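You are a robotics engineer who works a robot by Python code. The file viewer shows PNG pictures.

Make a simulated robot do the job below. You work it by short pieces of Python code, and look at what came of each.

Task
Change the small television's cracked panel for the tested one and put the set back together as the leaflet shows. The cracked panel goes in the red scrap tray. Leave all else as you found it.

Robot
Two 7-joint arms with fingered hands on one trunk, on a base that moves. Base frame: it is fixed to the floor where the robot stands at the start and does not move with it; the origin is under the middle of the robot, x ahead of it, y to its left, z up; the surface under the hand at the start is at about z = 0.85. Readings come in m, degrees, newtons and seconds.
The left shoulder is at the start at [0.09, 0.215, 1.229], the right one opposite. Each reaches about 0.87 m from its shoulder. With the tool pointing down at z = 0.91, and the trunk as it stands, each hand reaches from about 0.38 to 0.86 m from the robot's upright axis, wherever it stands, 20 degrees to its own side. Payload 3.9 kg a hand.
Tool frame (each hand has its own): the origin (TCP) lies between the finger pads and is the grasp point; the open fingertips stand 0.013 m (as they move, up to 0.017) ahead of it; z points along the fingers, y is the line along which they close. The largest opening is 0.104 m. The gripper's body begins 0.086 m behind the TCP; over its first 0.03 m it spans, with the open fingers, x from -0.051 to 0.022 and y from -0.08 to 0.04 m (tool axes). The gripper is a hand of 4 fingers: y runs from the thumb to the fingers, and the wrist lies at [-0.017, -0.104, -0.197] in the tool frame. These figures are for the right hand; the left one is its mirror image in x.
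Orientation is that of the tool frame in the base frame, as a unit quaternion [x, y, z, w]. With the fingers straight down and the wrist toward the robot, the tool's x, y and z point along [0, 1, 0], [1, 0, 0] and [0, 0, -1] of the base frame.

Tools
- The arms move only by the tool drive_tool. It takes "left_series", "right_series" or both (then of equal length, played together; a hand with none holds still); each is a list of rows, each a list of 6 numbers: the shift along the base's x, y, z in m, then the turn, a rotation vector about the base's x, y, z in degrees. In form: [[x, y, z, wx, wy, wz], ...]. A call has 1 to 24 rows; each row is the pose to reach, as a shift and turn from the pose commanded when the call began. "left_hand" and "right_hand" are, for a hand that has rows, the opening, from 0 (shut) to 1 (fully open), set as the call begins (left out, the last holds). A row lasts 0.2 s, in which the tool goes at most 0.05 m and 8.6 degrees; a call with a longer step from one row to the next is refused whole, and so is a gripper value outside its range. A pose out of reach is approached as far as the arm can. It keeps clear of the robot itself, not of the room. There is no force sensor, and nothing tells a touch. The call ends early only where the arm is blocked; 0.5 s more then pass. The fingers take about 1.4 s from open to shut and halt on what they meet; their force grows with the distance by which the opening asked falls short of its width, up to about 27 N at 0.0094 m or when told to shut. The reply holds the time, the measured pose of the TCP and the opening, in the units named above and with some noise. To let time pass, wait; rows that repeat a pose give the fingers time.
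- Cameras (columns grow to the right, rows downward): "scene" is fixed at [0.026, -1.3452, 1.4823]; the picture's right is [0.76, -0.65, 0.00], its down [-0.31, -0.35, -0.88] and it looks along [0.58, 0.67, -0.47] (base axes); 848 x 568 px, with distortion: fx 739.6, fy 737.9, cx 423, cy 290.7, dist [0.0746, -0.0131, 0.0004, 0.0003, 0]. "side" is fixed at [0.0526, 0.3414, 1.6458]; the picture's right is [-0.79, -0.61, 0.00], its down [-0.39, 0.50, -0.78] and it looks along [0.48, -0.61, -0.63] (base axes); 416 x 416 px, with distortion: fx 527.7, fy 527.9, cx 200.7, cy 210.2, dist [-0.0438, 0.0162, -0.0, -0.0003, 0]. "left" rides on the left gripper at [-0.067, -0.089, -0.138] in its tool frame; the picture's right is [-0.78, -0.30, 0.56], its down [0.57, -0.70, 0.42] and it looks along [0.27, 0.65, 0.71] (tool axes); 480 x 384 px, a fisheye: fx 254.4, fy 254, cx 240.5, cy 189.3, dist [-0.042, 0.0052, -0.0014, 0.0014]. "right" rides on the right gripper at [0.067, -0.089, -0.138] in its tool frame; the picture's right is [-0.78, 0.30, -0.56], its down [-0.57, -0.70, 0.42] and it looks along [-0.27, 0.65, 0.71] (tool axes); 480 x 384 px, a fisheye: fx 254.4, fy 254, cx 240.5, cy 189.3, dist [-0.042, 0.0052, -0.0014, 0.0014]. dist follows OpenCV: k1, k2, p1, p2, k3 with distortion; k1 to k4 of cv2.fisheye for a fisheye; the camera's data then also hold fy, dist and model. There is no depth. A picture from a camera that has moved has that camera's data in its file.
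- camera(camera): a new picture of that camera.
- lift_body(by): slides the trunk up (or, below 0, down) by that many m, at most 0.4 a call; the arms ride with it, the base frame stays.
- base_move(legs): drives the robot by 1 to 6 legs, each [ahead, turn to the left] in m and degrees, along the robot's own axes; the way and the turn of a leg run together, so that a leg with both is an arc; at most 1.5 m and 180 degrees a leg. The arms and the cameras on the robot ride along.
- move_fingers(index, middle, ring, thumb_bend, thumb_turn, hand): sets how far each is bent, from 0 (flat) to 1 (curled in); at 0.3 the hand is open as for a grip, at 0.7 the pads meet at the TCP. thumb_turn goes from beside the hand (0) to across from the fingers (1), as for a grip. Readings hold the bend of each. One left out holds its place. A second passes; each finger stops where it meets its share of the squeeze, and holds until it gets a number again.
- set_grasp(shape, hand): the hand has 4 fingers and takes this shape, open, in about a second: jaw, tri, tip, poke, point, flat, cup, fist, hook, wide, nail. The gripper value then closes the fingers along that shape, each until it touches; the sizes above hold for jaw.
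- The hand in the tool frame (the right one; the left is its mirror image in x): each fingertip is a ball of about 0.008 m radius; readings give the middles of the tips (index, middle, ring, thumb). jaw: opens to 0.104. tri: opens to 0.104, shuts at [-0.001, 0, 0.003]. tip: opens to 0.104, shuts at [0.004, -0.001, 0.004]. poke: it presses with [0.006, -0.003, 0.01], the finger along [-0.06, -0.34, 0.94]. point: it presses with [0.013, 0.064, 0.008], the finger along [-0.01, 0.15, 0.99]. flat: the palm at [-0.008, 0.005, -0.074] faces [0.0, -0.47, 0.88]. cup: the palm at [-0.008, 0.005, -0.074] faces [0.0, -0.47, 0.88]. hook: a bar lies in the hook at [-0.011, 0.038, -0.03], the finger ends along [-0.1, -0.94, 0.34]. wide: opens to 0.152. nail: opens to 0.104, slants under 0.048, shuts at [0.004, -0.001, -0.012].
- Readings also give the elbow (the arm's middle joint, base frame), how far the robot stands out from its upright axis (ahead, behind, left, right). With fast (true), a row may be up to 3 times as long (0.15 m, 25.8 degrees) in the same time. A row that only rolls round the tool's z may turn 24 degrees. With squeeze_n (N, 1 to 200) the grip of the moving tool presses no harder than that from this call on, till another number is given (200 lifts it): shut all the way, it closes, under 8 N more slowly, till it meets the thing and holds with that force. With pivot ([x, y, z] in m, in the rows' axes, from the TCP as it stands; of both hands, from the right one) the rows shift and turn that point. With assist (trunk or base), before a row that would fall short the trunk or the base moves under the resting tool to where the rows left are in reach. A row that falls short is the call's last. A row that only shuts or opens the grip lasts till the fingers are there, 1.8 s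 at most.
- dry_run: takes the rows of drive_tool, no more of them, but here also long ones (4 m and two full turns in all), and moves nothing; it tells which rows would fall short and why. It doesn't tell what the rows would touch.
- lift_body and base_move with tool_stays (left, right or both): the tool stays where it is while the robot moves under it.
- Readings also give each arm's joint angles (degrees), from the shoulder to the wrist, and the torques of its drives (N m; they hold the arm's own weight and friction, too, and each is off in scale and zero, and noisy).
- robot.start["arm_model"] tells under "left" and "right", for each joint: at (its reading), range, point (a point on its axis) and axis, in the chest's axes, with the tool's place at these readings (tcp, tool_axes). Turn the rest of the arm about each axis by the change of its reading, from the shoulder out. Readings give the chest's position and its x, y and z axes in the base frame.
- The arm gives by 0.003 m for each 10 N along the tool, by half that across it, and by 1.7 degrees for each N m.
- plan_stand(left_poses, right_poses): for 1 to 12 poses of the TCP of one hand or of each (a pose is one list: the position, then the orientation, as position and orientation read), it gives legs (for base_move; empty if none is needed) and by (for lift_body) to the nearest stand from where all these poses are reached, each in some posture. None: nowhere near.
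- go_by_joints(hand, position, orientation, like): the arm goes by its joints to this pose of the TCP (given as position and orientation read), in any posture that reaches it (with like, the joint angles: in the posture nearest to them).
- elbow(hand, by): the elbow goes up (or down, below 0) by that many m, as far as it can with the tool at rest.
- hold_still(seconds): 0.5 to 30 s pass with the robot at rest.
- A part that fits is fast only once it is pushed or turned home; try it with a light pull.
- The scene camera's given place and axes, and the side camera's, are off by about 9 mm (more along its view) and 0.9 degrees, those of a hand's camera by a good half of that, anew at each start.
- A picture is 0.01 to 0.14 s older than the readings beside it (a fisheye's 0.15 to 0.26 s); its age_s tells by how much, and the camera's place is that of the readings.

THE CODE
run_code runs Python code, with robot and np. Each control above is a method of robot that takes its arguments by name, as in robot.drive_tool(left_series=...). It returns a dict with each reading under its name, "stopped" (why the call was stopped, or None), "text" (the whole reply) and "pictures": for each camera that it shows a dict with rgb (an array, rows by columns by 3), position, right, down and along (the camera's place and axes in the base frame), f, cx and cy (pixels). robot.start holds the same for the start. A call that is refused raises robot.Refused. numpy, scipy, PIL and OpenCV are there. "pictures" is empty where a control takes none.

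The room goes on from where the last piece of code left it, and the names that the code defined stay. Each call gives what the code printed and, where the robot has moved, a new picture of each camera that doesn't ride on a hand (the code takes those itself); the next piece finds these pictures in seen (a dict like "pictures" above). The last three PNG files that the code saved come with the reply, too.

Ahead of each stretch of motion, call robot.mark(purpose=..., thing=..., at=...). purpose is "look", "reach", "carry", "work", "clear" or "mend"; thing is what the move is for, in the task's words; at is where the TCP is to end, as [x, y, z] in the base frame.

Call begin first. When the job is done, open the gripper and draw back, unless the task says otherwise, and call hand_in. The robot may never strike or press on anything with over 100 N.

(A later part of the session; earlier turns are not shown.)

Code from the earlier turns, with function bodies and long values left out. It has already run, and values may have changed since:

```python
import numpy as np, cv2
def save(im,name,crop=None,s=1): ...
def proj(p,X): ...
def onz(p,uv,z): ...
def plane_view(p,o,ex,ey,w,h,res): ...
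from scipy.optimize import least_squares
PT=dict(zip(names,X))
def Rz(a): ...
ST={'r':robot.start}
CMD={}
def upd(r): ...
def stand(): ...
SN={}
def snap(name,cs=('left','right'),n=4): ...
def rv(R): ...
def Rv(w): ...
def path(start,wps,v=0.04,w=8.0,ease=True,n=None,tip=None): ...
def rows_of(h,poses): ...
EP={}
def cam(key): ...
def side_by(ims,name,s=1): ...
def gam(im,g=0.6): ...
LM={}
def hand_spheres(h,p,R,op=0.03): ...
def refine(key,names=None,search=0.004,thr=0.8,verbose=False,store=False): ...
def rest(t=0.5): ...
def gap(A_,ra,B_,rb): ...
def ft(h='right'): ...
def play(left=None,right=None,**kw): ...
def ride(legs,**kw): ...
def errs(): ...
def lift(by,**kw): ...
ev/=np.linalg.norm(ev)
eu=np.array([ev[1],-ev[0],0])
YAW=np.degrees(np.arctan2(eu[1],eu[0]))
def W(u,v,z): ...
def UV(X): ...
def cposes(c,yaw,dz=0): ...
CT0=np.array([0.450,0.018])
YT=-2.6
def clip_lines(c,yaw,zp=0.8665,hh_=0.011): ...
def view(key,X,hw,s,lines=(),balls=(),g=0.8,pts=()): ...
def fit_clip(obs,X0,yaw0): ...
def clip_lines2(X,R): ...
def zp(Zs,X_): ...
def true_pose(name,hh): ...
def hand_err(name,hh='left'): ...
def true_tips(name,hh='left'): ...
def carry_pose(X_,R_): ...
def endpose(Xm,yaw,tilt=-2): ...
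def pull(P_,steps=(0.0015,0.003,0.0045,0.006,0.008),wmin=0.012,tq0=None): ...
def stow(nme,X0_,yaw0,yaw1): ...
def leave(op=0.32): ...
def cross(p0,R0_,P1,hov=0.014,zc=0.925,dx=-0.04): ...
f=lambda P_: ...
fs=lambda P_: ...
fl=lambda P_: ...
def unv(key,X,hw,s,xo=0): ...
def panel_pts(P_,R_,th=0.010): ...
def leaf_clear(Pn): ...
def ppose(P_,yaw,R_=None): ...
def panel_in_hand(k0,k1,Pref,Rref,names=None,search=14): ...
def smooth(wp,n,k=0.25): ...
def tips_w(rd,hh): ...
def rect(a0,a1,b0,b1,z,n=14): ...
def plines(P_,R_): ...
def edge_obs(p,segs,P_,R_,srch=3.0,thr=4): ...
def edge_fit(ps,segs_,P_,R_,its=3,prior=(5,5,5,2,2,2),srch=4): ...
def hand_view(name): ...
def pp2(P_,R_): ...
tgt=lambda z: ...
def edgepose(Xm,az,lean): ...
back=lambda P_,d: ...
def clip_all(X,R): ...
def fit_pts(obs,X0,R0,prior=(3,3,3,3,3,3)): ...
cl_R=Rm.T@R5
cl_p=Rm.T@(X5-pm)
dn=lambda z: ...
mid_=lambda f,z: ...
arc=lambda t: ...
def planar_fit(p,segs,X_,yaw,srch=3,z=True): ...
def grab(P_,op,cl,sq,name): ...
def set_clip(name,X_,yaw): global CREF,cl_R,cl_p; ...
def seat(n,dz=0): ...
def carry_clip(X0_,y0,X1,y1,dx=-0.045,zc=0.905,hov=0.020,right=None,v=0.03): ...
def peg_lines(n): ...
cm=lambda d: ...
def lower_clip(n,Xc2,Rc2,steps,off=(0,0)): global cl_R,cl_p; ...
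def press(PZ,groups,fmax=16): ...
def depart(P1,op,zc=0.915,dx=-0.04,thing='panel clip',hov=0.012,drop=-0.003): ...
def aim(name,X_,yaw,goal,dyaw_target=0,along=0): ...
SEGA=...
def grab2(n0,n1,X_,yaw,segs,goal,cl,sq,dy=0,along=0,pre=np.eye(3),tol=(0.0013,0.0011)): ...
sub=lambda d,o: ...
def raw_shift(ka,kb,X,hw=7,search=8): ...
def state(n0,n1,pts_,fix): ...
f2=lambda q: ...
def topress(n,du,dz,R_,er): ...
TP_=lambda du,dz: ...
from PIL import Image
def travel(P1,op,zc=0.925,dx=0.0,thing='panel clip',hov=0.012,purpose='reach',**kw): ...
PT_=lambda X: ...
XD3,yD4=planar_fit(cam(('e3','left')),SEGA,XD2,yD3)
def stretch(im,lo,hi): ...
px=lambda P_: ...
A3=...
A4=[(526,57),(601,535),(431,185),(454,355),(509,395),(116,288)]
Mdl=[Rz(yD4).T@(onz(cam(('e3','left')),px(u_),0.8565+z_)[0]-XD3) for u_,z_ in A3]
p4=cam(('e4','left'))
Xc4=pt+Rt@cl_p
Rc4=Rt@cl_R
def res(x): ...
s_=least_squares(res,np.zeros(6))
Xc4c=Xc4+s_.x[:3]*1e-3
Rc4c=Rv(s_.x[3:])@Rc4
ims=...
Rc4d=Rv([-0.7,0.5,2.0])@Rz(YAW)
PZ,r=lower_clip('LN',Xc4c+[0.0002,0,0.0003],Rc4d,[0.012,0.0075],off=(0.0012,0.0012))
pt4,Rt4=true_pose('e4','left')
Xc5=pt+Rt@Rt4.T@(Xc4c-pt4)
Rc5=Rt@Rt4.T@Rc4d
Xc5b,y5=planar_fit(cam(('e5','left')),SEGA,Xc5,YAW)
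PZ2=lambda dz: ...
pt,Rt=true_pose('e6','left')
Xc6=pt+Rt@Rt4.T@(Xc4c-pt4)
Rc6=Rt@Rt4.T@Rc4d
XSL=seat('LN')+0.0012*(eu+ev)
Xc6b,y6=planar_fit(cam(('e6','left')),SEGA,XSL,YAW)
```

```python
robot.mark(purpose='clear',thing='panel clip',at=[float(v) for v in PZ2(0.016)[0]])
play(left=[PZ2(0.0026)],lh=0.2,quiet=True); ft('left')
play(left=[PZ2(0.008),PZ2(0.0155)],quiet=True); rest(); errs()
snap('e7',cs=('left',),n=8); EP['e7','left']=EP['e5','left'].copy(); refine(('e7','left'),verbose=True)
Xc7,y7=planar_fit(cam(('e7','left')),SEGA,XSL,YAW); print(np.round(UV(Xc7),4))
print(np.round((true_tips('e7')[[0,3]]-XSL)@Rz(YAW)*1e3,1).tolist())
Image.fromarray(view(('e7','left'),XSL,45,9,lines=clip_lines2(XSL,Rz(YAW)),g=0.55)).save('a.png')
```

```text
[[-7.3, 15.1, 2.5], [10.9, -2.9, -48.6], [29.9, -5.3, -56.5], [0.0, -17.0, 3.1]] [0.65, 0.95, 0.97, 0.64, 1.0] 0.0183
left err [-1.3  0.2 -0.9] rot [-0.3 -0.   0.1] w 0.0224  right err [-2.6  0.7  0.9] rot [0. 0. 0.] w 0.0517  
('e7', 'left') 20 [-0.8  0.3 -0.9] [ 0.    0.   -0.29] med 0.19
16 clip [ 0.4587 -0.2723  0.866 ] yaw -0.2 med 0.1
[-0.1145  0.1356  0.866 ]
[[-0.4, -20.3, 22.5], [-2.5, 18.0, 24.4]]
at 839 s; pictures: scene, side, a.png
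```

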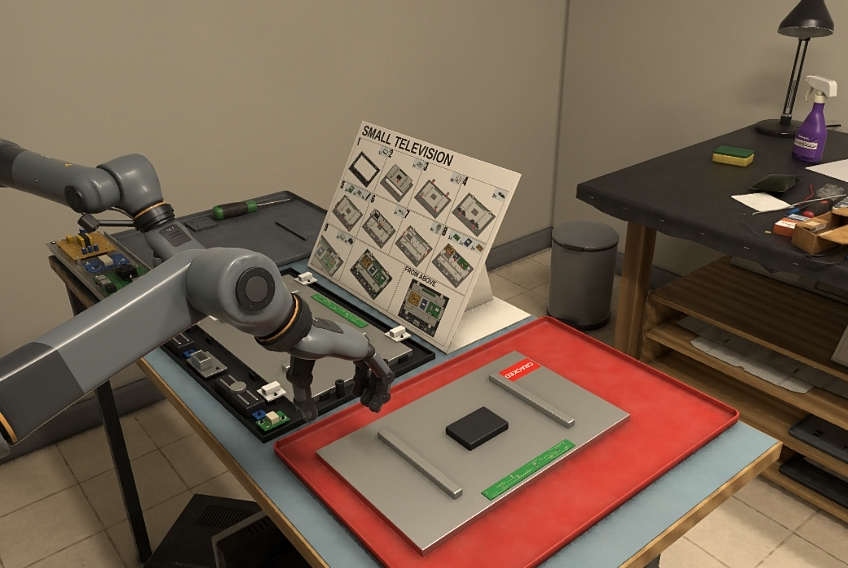

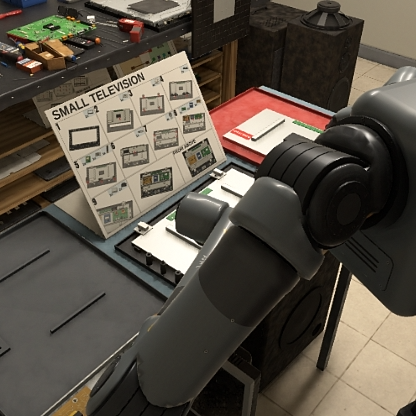

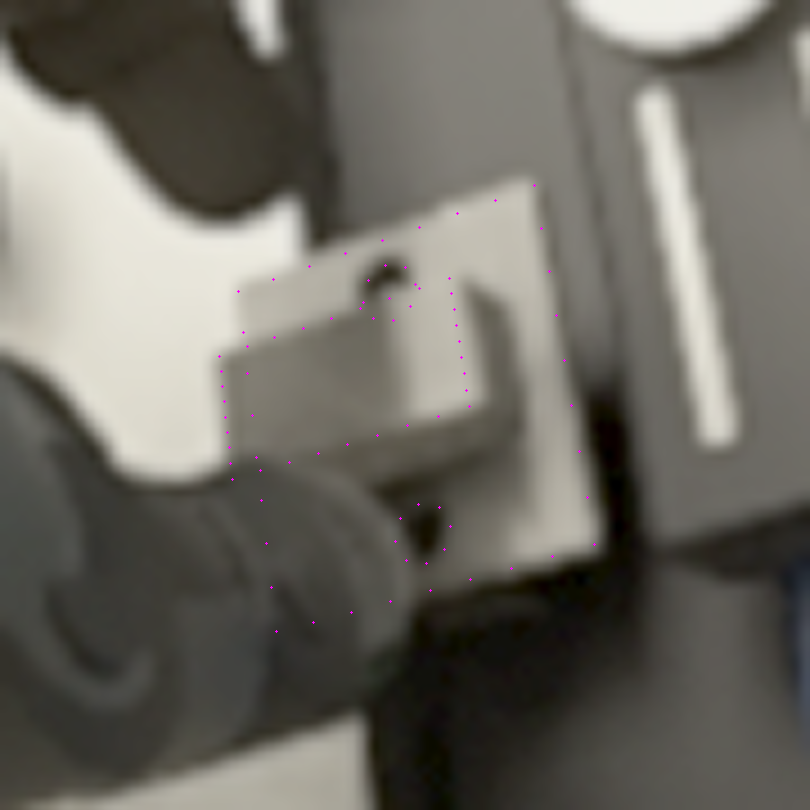

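```python
R7=CMD['left'][1]; er7=hand_err('e7')*np.array([0.6,1,1]); print(np.round(er7*1e3,1))
TL_=lambda du,dz:(topress('LN',du,dz,R7,er7)[0]+0.0010*ev,R7)
robot.mark(purpose='work',thing='panel clip',at=[float(v) for v in TL_(0.002,0)[0]])
play(left=[TL_(0.002,0.006)],lh=0.0,squeeze_n=8,quiet=True); ft('left'); errs()
TQL=ST['r']['left_joint torques']
press(lambda dz:TL_(0.002,dz),[[0.002,-0.001],[-0.004],[-0.0065],[-0.0085],[-0.0105]],fmax=20); rest()
snap('e8',cs=('left',),n=8); EP['e8','left']=EP['e5','left'].copy(); refine(('e8','left'),verbose=True)
Xc8,y8=planar_fit(cam(('e8','left')),SEGA,XSL,YAW); print(np.round(UV(Xc8),4))
print(np.round((true_tips('e8')[[0,3]]-XSL)@Rz(YAW)*1e3,1).tolist())
Image.fromarray(view(('e8','left'),XSL,45,9,lines=clip_lines2(XSL,Rz(YAW)),g=0.55)).save('a.png')
```

```text
[-1.4  0.1 -1.8]
[[-8.4, 10.8, 4.2], [11.0, -3.2, -46.3], [29.6, -6.8, -53.9], [0.3, -14.9, 2.9]] [0.67, 0.93, 0.95, 0.65, 1.0] 0.0112
left err [-0.4  0.   0.3] rot [-0.3 -0.   0.1] w 0.0112  right err [-2.5  0.8  0.8] rot [0. 0. 0.] w 0.0517  
   -0.001 err [ 0.5 -0.4  0.3] [-2.8  3.8 -1.7] w 0.0 [[-7.2, 3.0, 3.6], [0.6, -6.6, 1.4]]
   -0.004 err [ 1.8 -0.2  1.4] [-1.3  2.6 -7.3] w 0.0 [[-7.2, 1.9, 4.0], [0.4, -5.9, 3.4]]
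   -0.0065 err [ 1.8 -0.3  3.7] [ -0.9   2.  -11. ] w 0.0 [[-7.2, 1.9, 4.0], [0.4, -5.9, 3.4]]
   -0.0085 err [ 1.4 -1.1  6.3] [ -1.7  -0.2 -15.5] w 0.0 [[-7.4, 0.6, 4.0], [2.7, -6.3, 2.4]]
   -0.0105 err [ 1.4 -1.3  8.2] [  0.8  -2.7 -20.5] w 0.0 [[-7.0, 1.1, 2.4], [2.7, -6.3, 2.4]]
('e8', 'left') 19 [ 0.3  1.2 -0.8] [-0.01  0.01 -0.22] med 0.14
16 clip [ 0.4584 -0.2713  0.866 ] yaw 0.0 med 0.1
[-0.1149  0.1366  0.866 ]
[[1.0, -3.5, 17.1], [8.2, 6.3, 17.5]]
at 844 s; pictures: scene, side, a.png
```

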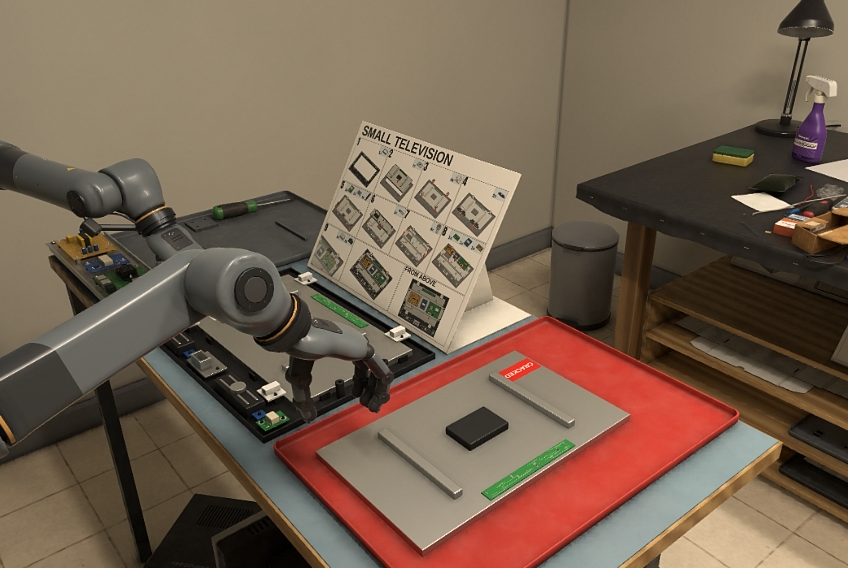

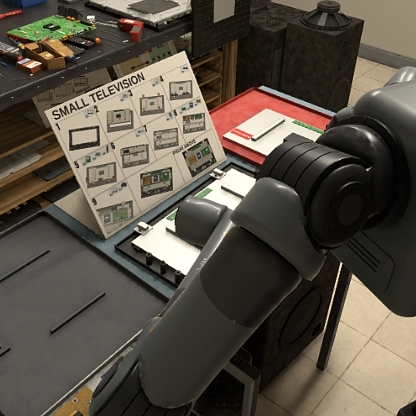

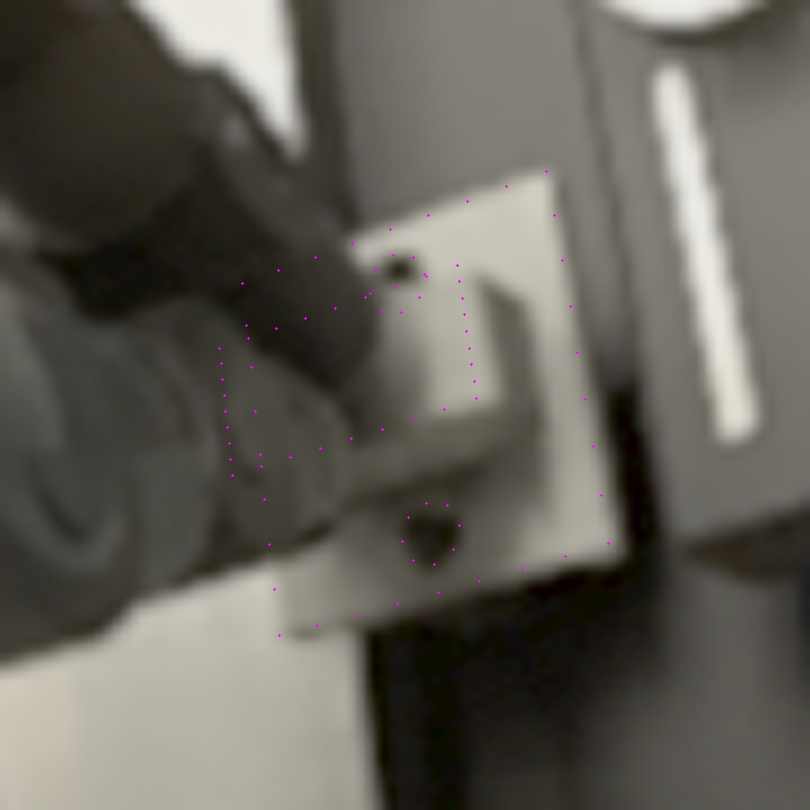

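```python
robot.mark(purpose='work',thing='panel clip',at=[float(v) for v in TL_(-0.0125,0)[0]])
play(left=[TL_(0.002,-0.002),TL_(0.001,0.005),TL_(-0.007,0.006),TL_(-0.0125,0.005)],quiet=True); rest()
TQL=ST['r']['left_joint torques']
snap('e9',cs=('left',),n=8); EP['e9','left']=EP['e8','left'].copy(); refine(('e9','left'),verbose=True)
print(np.round((true_tips('e9')[[0,3]]-XSL)@Rz(YAW)*1e3,1).tolist())
press(lambda dz:TL_(-0.0125,dz),[[0.001,-0.001],[-0.003]],fmax=4.5); rest()
snap('e10',cs=('left',),n=8); EP['e10','left']=EP['e9','left'].copy(); refine(('e10','left'),verbose=True)
print(np.round((true_tips('e10')[[0,3]]-XSL)@Rz(YAW)*1e3,1).tolist())
for nm in('e9','e10'):
    X_,y_=planar_fit(cam((nm,'left')),SEGA,XSL,YAW+1); print(np.round(UV(X_),4))
side_by([view((nm,'left'),XSL,45,7,lines=clip_lines2(XSL,Rz(YAW)),g=0.55) for nm in('e9','e10')],'a.png')
for kk in (('k2','left'),('d18_2','left'),('d17','left')):
    X_,y_=planar_fit(cam(kk),SEGA,XSL if kk[0]=='k2' else seat('RN')+0.001*eu,YAW); print(kk,np.round(UV(X_),4))
```

```text
('e9', 'left') 19 [-0.7  1.3 -0.8] [ 0.07  0.05 -0.27] med 0.21
[[-16.3, -3.1, 23.1], [-10.0, 6.8, 23.9]]
   -0.001 err [0.8 0.1 0.7] [-0.3 -0.7 -2.1] w 0.0 [[-6.8, 0.5, 3.4], [2.5, -7.7, 3.9]]
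   -0.003 err [ 0.3 -1.2  2.5] [-0.6 -1.8 -7.4] w 0.0 [[-7.7, 0.0, 2.4], [1.9, -9.2, 4.2]]
('e10', 'left') 17 [ 0.7 -0.1 -1. ] [ 0.02 -0.13 -0.21] med 0.23
[[-14.9, -3.7, 18.8], [-8.2, 7.8, 17.5]]
13 clip [ 0.4585 -0.2716  0.866 ] yaw 0.0 med 0.12
[-0.1148  0.1364  0.866 ]
16 clip [ 0.4586 -0.2717  0.866 ] yaw -1.0 med 0.13
[-0.1146  0.1363  0.866 ]
16 clip [ 0.4583 -0.2717  0.866 ] yaw -1.1 med 0.12
('k2', 'left') [-0.115   0.1362  0.866 ]
10 clip [ 0.4512 -0.5423  0.866 ] yaw -2.1 med 0.14
('d18_2', 'left') [-0.1145 -0.1344  0.866 ]
16 clip [ 0.451  -0.5437  0.866 ] yaw -2.5 med 0.15
('d17', 'left') [-0.1146 -0.1359  0.866 ]
at 849 s; pictures: scene, side, a.png
```

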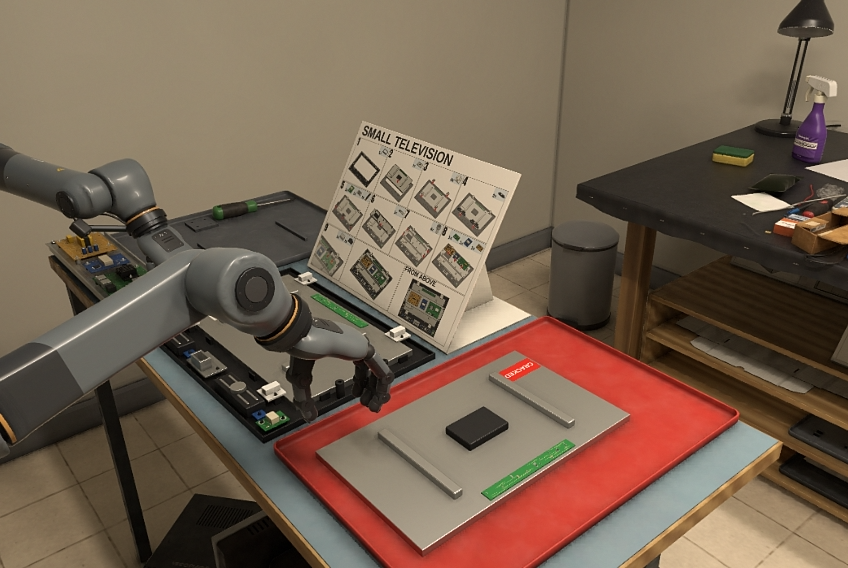

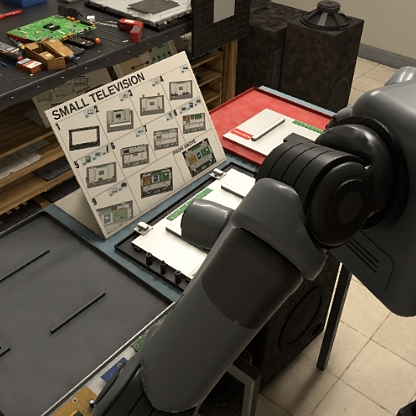

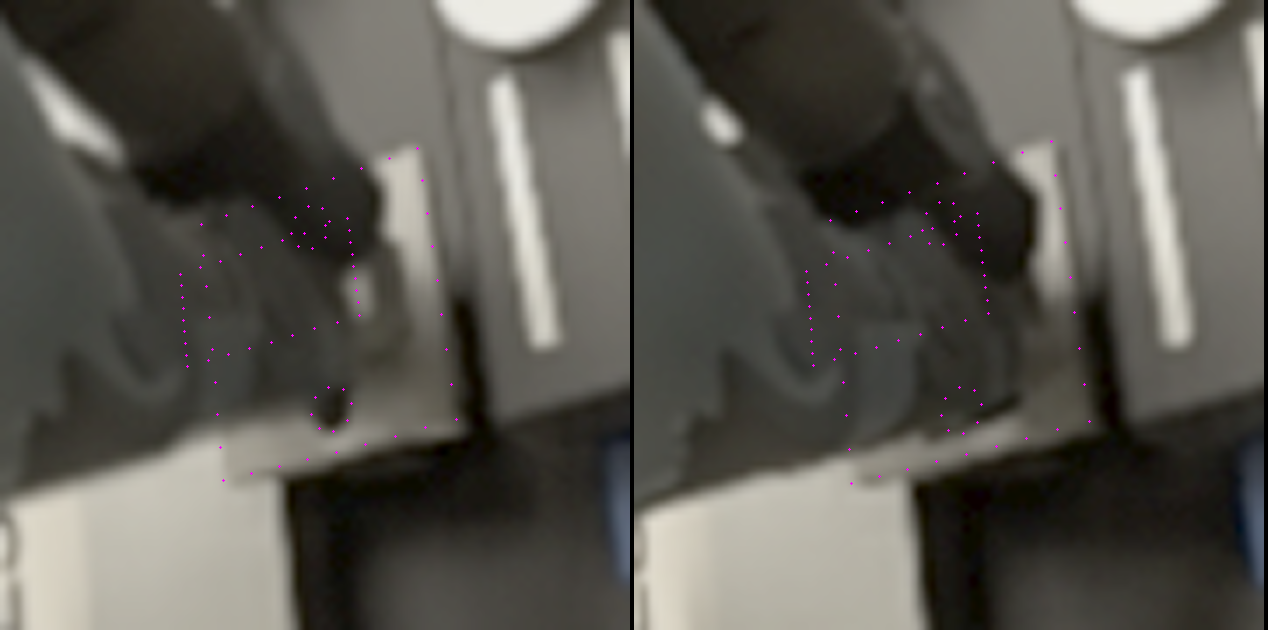

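```python
def quad(nms,name,g=0.7,s=1.6):
    rows=[np.concatenate([gam(SN[nm,h]['rgb'],g) for h in('left','right')],1) for nm in nms]
    save(np.concatenate(rows,0),name,s=s)
quad(['c6','c8'],'a.png'); quad(['c9','c11'],'b.png')
print({k_:np.round(np.r_[EP[k_][:3]*1e3,np.degrees(EP[k_][3:])],2).tolist() for k_ in EP if k_[0] in('c5','c6','c8','c9','c11')})
print(sorted(set(LM[n]['grp'] for n in LM)), [(n,np.round(PT[n],4).tolist(),LM[n]['ref']) for n in LM if LM[n]['grp']=='chassis'])
```

```text
{('c5', 'left'): [1.64, -1.59, -0.83, 0.22, -0.03, 0.3], ('c5', 'right'): [0.39, 0.11, -1.18, -0.06, -0.0, -0.06], ('c6', 'left'): [2.31, -1.31, -0.65, 0.22, 0.04, 0.27], ('c6', 'right'): [1.18, 0.35, -3.27, 0.0, -0.21, -0.26], ('c9', 'left'): [0.08, 0.46, -0.79, -0.0, 0.18, 0.12], ('c9', 'right'): [0.19, -0.18, -3.15, 0.03, -0.29, -0.02], ('c11', 'left'): [-1.96, 0.69, -0.42, 0.05, 0.07, 0.06], ('c11', 'right'): [-0.33, 0.08, -1.41, -0.07, -0.02, 0.02]}
['block', 'chassis', 'fix', 'panel', 'tested', 'tv'] [('pblN', [0.5433, -0.3879, 0.8928], ('s0', 'right')), ('pblF', [0.5987, -0.4194, 0.8948], ('s0', 'right')), ('bh0', [0.5407, -0.2422, 0.8933], ('s0', 'right')), ('bh1', [0.5375, -0.3474, 0.8935], ('s0', 'right')), ('bh2', [0.6078, -0.3274, 0.8931], ('s0', 'right')), ('bh3', [0.5352, -0.4645, 0.893], ('s0', 'right')), ('gh0', [0.6041, -0.4641, 0.8919], ('s8', 'right')), ('gh1', [0.6003, -0.5813, 0.8908], ('s8', 'right')), ('gh2', [0.5314, -0.4612, 0.8934], ('s8', 'right')), ('gh3', [0.5287, -0.5554, 0.8946], ('s8', 'right')), ('pinRp', [0.5641, -0.6082, 0.8816], ('s8', 'right')), ('pinLp', [0.5753, -0.2146, 0.8821], ('s11', 'right')), ('chRF', [0.6129, -0.6171, 0.8814], ('s8', 'right'))]
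at 849 s; pictures: a.png, b.png
```

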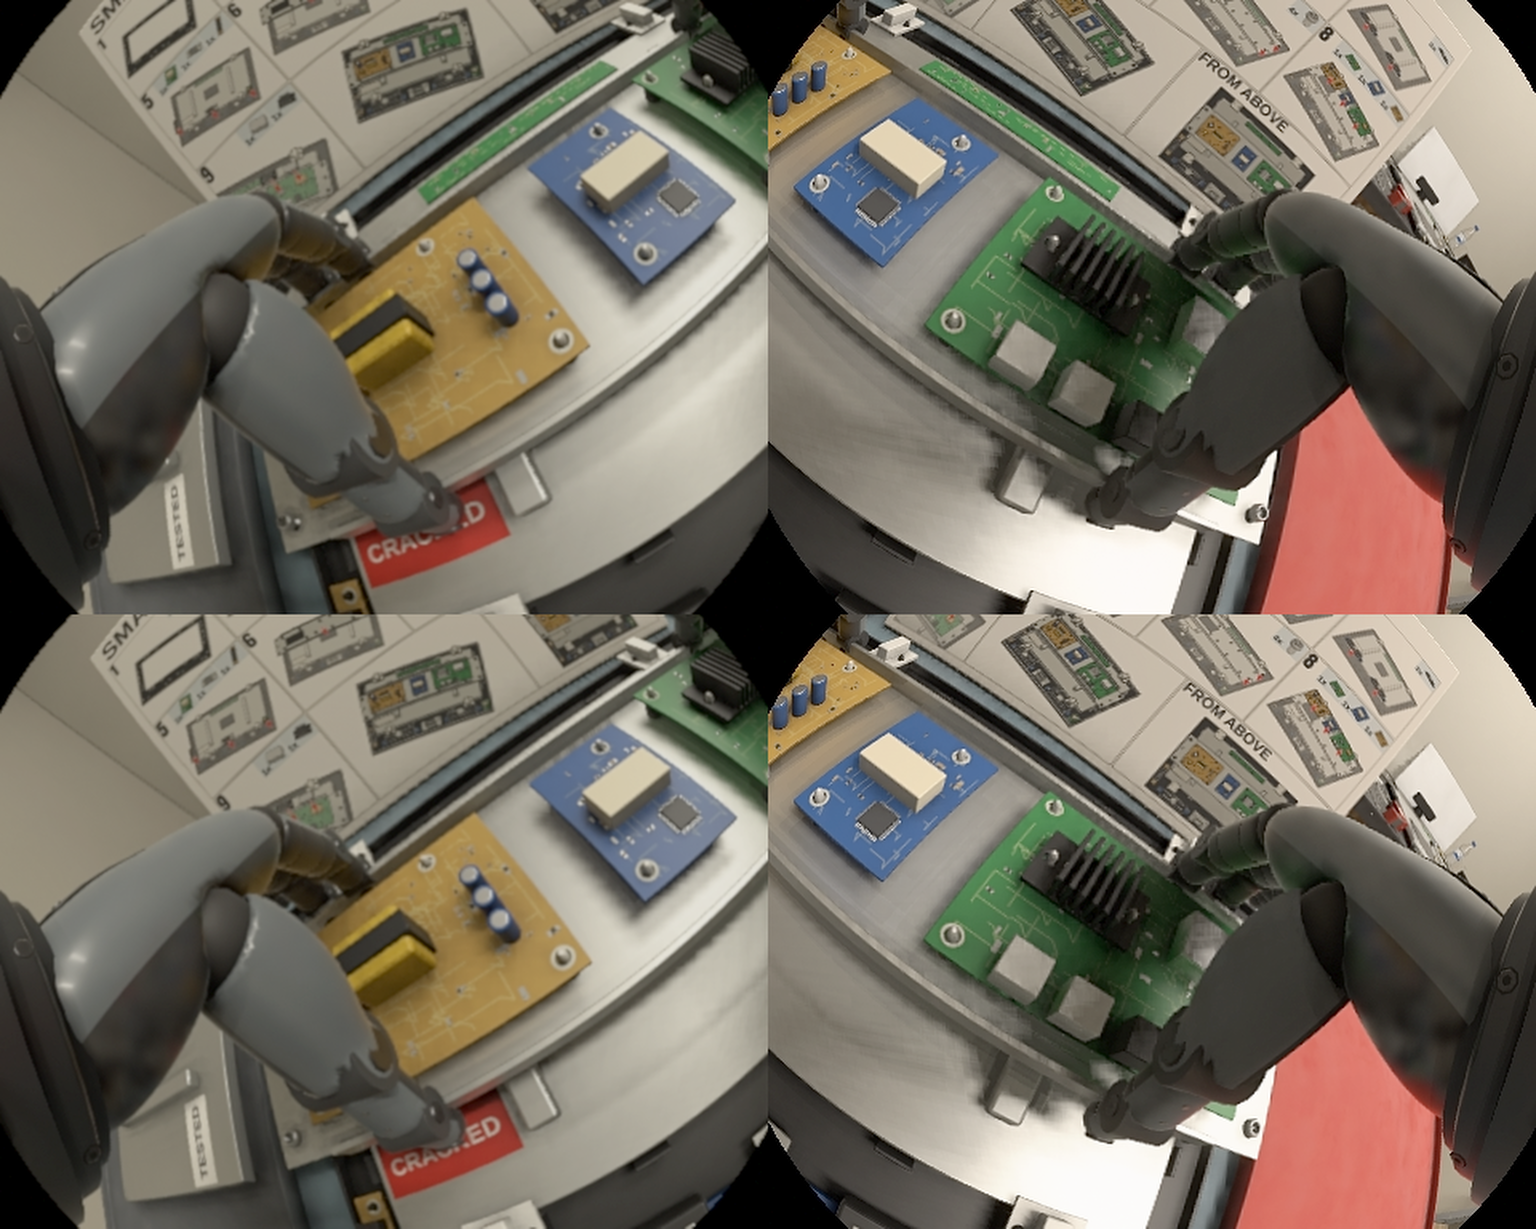

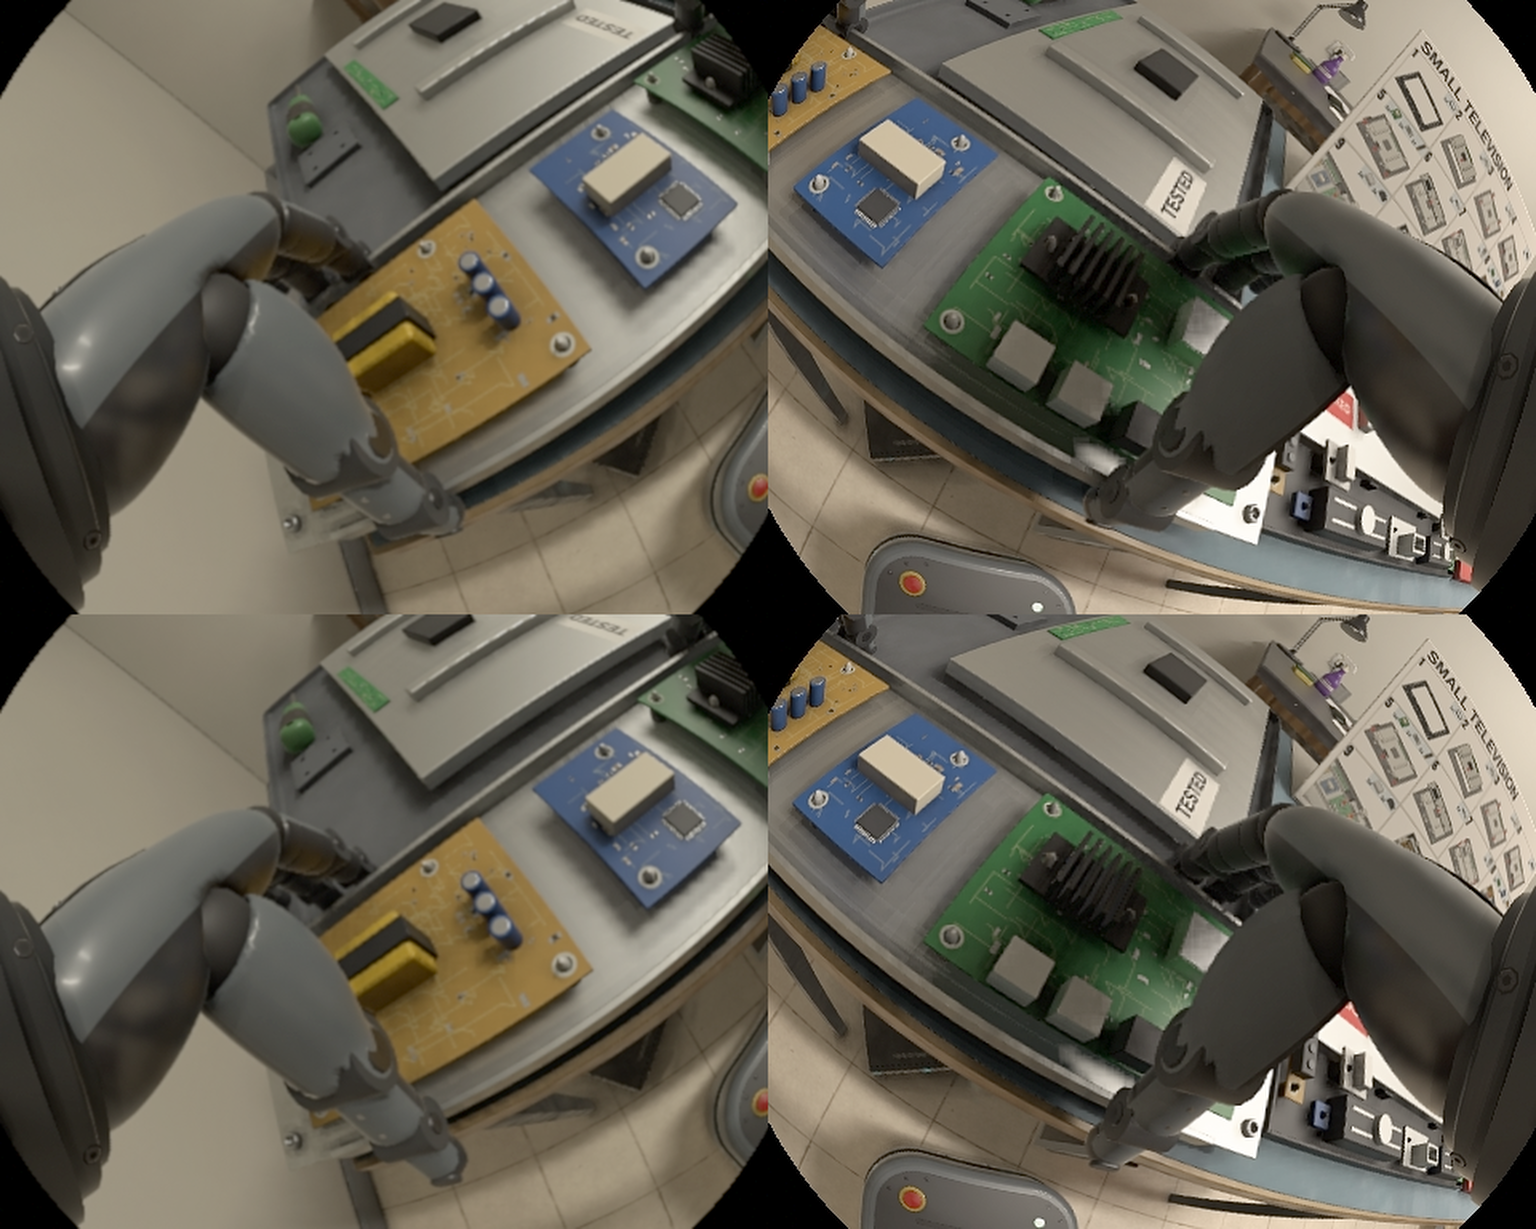

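```python
robot.mark(purpose='clear',thing='panel clip',at=[float(v) for v in CMD['left'][0]+[0,0,0.06]])
lift(0.06)
GL,GR=cposes(CT0,YT,-0.0115)
robot.mark(purpose='reach',thing='chassis',at=[float(v) for v in GL[0]])
ride([[0,12.0-stand()[2]]])
print(stand()); print(ST['r']['left_joint angles'],ST['r']['right_joint angles'])
HL,HR=cposes(CT0,YT,0.045)
SL_=path(CMD['left'],[(HL[0]+[-0.01,-0.03,0.025],HL[1]),HL],n=16); SR_=path(CMD['right'],[(HR[0]+[0.02,-0.03,0.025],HR[1]),HR],n=16)
print(min(gap(*hand_spheres('left',*a_,op=0.12),*hand_spheres('right',*b_,op=0.12)) for a_,b_ in zip(SL_,SR_)))
print(robot.dry_run(left_series=rows_of('left',SL_+[GL]),right_series=rows_of('right',SR_+[GR]))['text'])
```

```text
left [ 0.4499 -0.272   0.9459] w 0.0 q [-17.3, 53.4, -35.0, 138.6, 26.6, -52.9, 0.8]  err mm [ 0.3 -0.4 -0.2] deg [-0.08 -0.1  -0.06]
right [ 0.4388 -0.7246  1.0105] w 0.0517 q [-0.5, 46.6, -15.8, 120.6, 33.2, -64.6, 19.5]  err mm [-1.2  0.4  0.2] deg [0.   0.   0.02]
t 850.7 stand [  0.0799  -0.2587 -24.6891   1.3614]
left [ 0.3838 -0.0461  0.9459] w 0.0 q [-17.3, 53.5, -34.9, 138.5, 26.7, -52.8, 0.7]  err mm [ 0.3  0.3 -0.1] deg [-0.08 -0.08 -0.  ]
right [ 0.6451 -0.4154  1.0095] w 0.0517 q [-0.6, 46.7, -15.8, 120.7, 33.2, -64.6, 19.5]  err mm [-1.4 -0.3 -0.4] deg [ 0.02 -0.08 -0.02]
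t 853.2 stand [ 0.0799 -0.2586 12.2628  1.3614]
(0.0799, -0.2586, np.float64(12.262826349077535), 1.3614)
[-17.3, 53.5, -34.9, 138.5, 26.7, -52.8, 0.7] [-0.6, 46.7, -15.8, 120.7, 33.2, -64.6, 19.5]
0.07800000000000001
every row is in reach
left fingertips at the last pose, as now bent (base frame): [[0.456, 0.142, 0.86], [0.452, 0.16, 0.91], [0.45, 0.179, 0.918], [0.447, 0.15, 0.861]]
right fingertips at the last pose, as now bent (base frame): [[0.477, -0.104, 0.861], [0.477, -0.125, 0.861], [0.476, -0.146, 0.865], [0.409, -0.111, 0.862]]
at 853 s; pictures: scene, side
```

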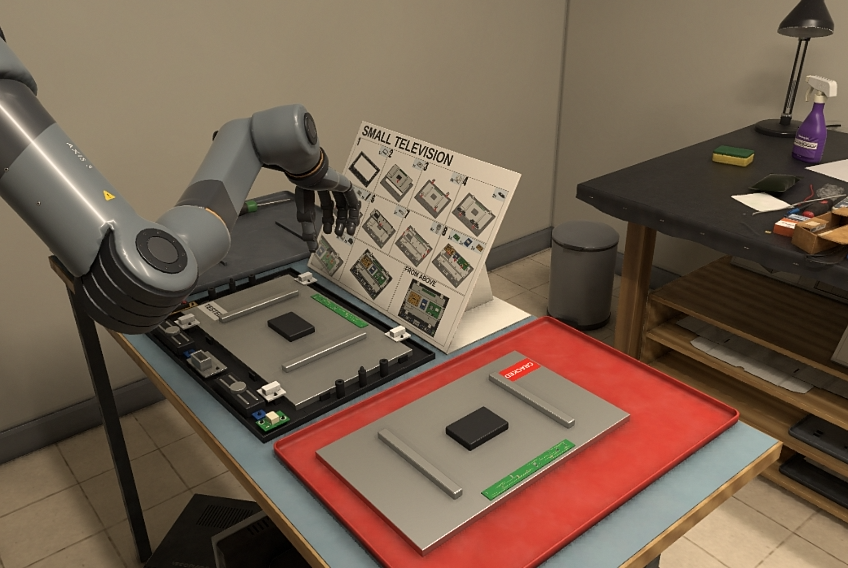

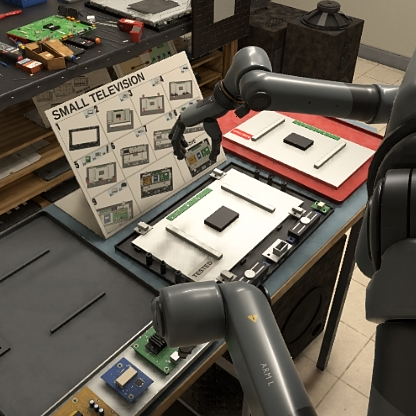

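```python
rest(); snap('g0',cs=('left','right','scene','side'),n=8)
upd(robot.set_grasp(shape='wide',hand='left')); upd(robot.set_grasp(shape='wide',hand='right'))
SL_=path(CMD['left'],[(HL[0]+[-0.01,-0.03,0.025],HL[1]),HL],n=14); SR_=path(CMD['right'],[(HR[0]+[0.02,-0.03,0.025],HR[1]),HR],n=14)
play(left=SL_,right=SR_,lh=0.8,rh=0.8,squeeze_n=200); rest(); errs()
snap('g1',cs=('left','right','scene','side'),n=6)
quad(['g0','g1'],'a.png')
```

```text
left [0.4568 0.1503 0.9211] w 0.1214 q [-16.9, 49.3, -14.9, 118.2, 31.4, -47.3, 14.5]  err mm [ 0.9  1.4 -0.4] deg [0.   0.   0.17]
right [ 0.4434 -0.1117  0.9194] w 0.1213 q [6.4, 5.6, -67.2, 98.9, -29.0, -91.5, 82.2]  err mm [-0.7  1.2 -2.1] deg [0.   0.   0.01]
t 864.6 stand [ 0.0802 -0.2586 12.2628  1.3617]
left err [ 1.   1.7 -0.7] rot [-0.2  0.   0.2] w 0.1214  right err [-0.7  1.1 -2. ] rot [0.1 0.1 0. ] w 0.1213  
at 865 s; pictures: scene, side, a.png
```

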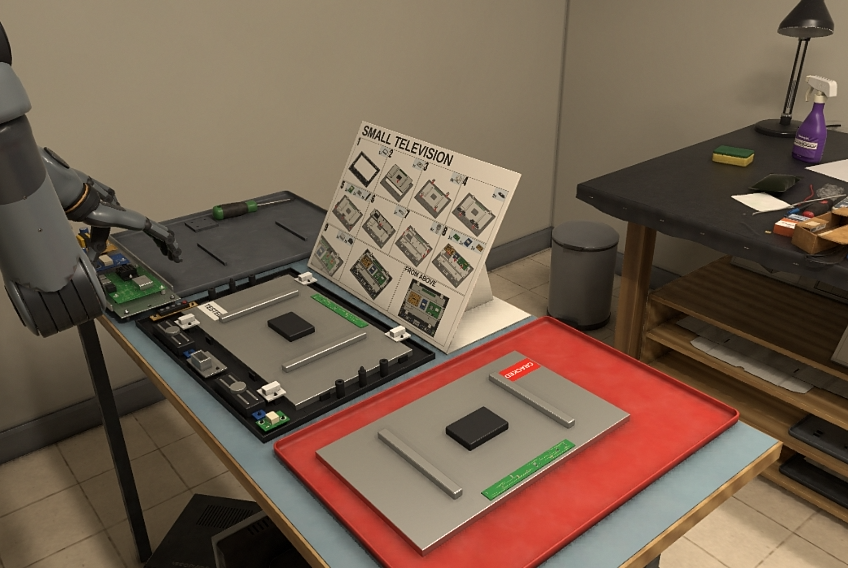

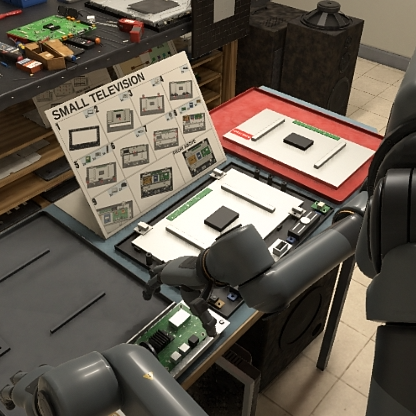

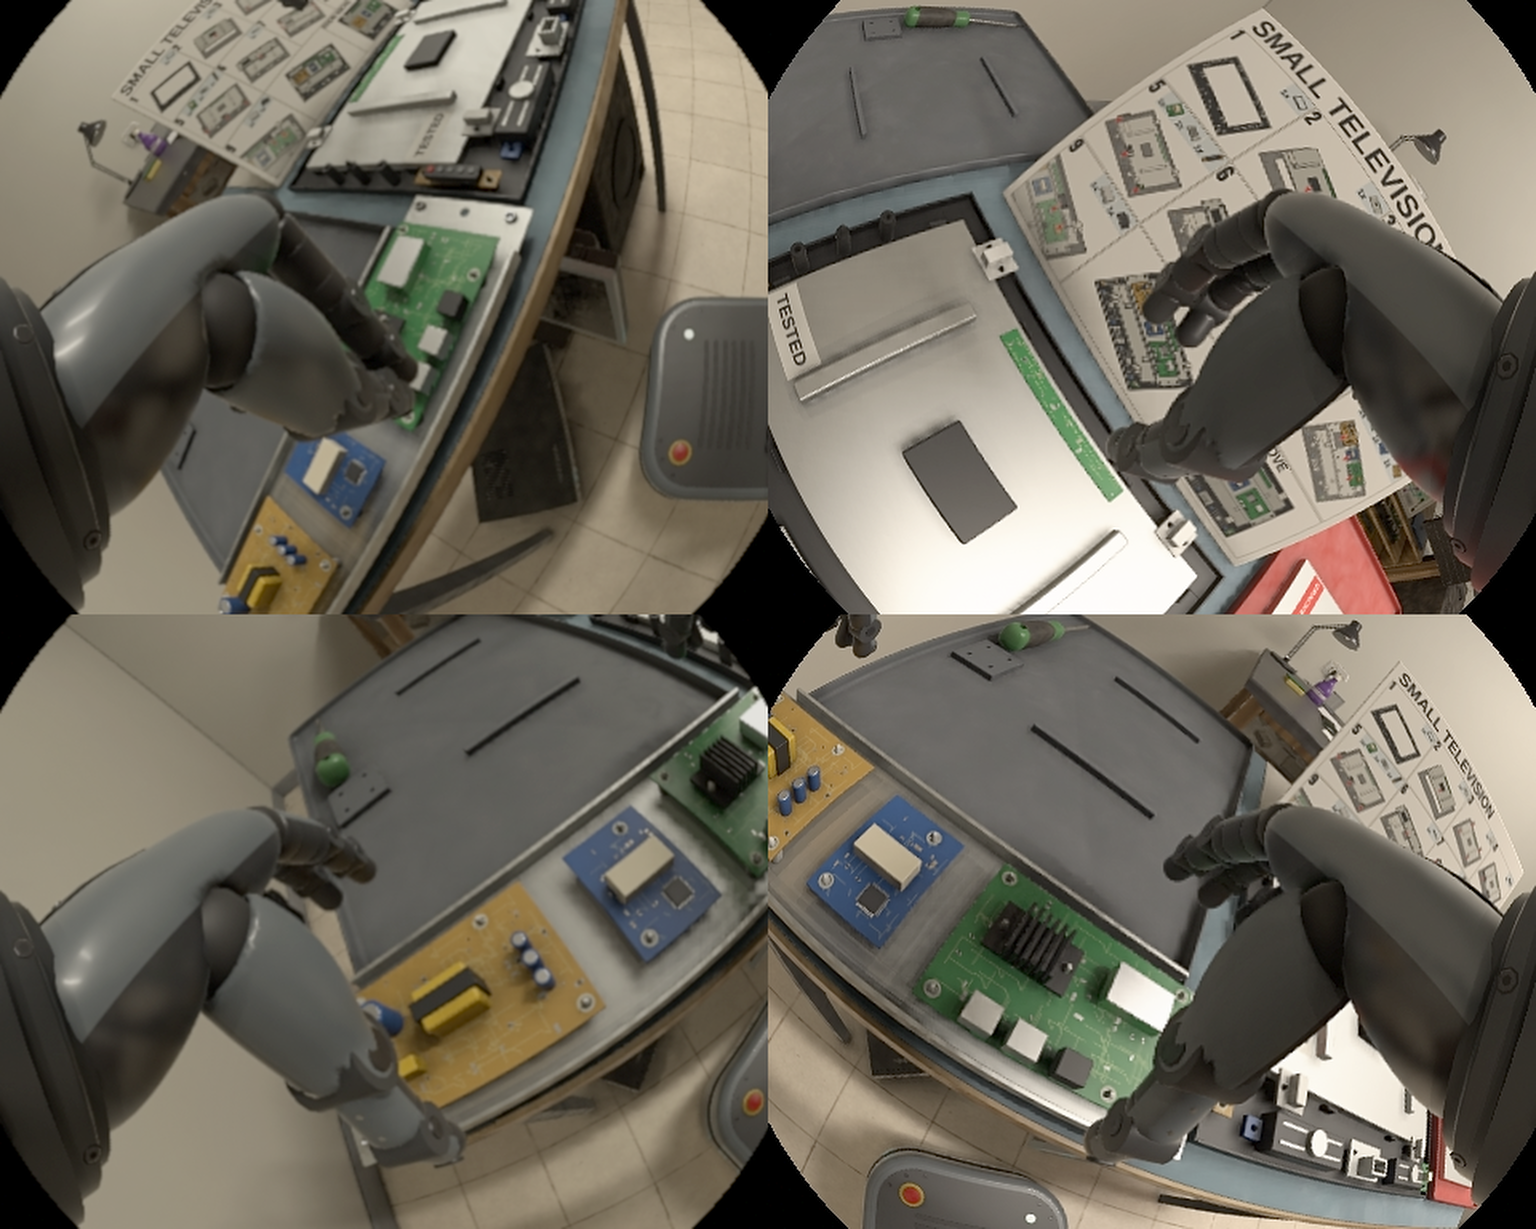

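```python
for k_ in (('c5','left'),('c5','right'),('c6','left'),('c6','right')):
    print(k_,np.round(cam(k_)['position'],4))
print({n:(LM[n]['grp'],np.round(UV(PT[n]),3).tolist()) for n in LM if LM[n]['grp'] in('tv','fix')})
```

```text
('c5', 'left') [ 0.4825 -0.3412  1.0126]
('c5', 'right') [ 0.4766 -0.4757  1.0126]
('c6', 'left') [ 0.486  -0.3413  1.0119]
('c6', 'right') [ 0.4799 -0.4747  1.0092]
{'L0': ('fix', [0.302, 0.163, 1.1]), 'L1': ('fix', [0.299, 0.085, 1.1]), 'L2': ('fix', [0.297, 0.02, 1.101]), 'L3': ('fix', [0.295, -0.046, 1.1]), 'L4': ('fix', [0.27, 0.144, 1.046]), 'L5': ('fix', [0.266, 0.043, 1.046]), 'L6': ('fix', [0.263, -0.057, 1.046]), 'L7': ('fix', [0.26, -0.157, 1.046]), 'L8': ('fix', [0.227, 0.145, 0.971]), 'L9': ('fix', [0.223, 0.044, 0.971]), 'L10': ('fix', [0.22, -0.056, 0.971]), 'L11': ('fix', [0.216, -0.155, 0.971]), 'L12': ('fix', [0.246, 0.14, 1.004]), 'L13': ('fix', [0.235, -0.163, 1.004]), 'L14': ('fix', [0.182, 0.151, 0.893]), 'L15': ('fix', [0.182, 0.022, 0.9]), 'L16': ('fix', [0.175, -0.128, 0.898]), 'L17': ('fix', [0.195, -0.097, 0.931]), 'L18': ('fix', [0.203, 0.126, 0.931]), 'L19': ('fix', [0.285, -0.004, 1.082]), 'L20': ('fix', [0.282, -0.106, 1.082]), 'L21': ('fix', [0.238, -0.104, 1.006]), 'L22': ('fix', [0.242, -0.003, 1.006]), 'tab0': ('tv', [-0.152, 0.164, 0.861]), 'tab1': ('tv', [-0.152, 0.051, 0.86]), 'tab2': ('tv', [-0.153, -0.05, 0.861]), 'dskL': ('tv', [-0.15, 0.108, 0.877]), 'dskR': ('tv', [-0.154, -0.11, 0.878]), 'tab3': ('tv', [-0.152, -0.164, 0.861]), 'br0': ('tv', [-0.143, 0.024, 0.864]), 'br1': ('tv', [-0.143, -0.024, 0.864]), 'sR1': ('tv', [-0.145, -0.146, 0.874]), 'sR2': ('tv', [-0.16, -0.145, 0.874]), 'sR3': ('tv', [-0.146, -0.066, 0.874]), 'sR4': ('tv', [-0.159, -0.067, 0.874]), 'ir1': ('tv', [-0.133, -0.197,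 0.861]), 'ir2': ('tv', [-0.16, -0.186, 0.861]), 'dR': ('tv', [-0.152, -0.106, 0.878]), 'sL1': ('tv', [-0.145, 0.148, 0.874]), 'sL2': ('tv', [-0.159, 0.148, 0.874]), 'sL3': ('tv', [-0.146, 0.07, 0.874]), 'sL4': ('tv', [-0.16, 0.073, 0.874]), 'bb1': ('tv', [-0.144, 0.199, 0.861]), 'bb2': ('tv', [-0.091, 0.197, 0.872]), 'bb3': ('tv', [-0.131, 0.197, 0.872]), 'dL': ('tv', [-0.152, 0.108, 0.878])}
at 865 s; pictures: none, as the robot has not moved
```

```python
def tvw(p,u0,u1,v0,v1,z,res=0.0004): return plane_view(p,W(u1,v1,z),-ev,-eu,v1-v0,u1-u0,res)
def prep(a): a=np.log(a.astype(np.float32)+20); return cv2.GaussianBlur(a,(0,0),1.0)-cv2.GaussianBlur(a,(0,0),8)
for nm in('c5','c6'):
  out=[]
  for z in np.arange(0.884,0.896,0.001):
    a_,b_=[prep(tvw(cam((nm,h)),-0.035,0.04,-0.03,0.035,z)) for h in('left','right')]
    out.append((round(z,3),round(float(np.corrcoef(a_.ravel(),b_.ravel())[0,1]),2)))
  print(out)
save(np.concatenate([gam(tvw(cam(('c6',h)),-0.075,0.075,-0.22,0.22,0.889,0.0003),0.7) for h in('left','right')],0),'a.png')
```

```text
[(np.float64(0.884), 0.18), (np.float64(0.885), 0.16), (np.float64(0.886), 0.18), (np.float64(0.887), 0.22), (np.float64(0.888), 0.24), (np.float64(0.889), 0.25), (np.float64(0.89), 0.27), (np.float64(0.891), 0.33), (np.float64(0.892), 0.37), (np.float64(0.893), 0.38), (np.float64(0.894), 0.33), (np.float64(0.895), 0.23), (np.float64(0.896), 0.2)]
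[(np.float64(0.884), 0.06), (np.float64(0.885), 0.06), (np.float64(0.886), 0.07), (np.float64(0.887), 0.09), (np.float64(0.888), 0.09), (np.float64(0.889), 0.09), (np.float64(0.89), 0.13), (np.float64(0.891), 0.21), (np.float64(0.892), 0.26), (np.float64(0.893), 0.28), (np.float64(0.894), 0.24), (np.float64(0.895), 0.15), (np.float64(0.896), 0.14)]
at 865 s; pictures: a.png
```

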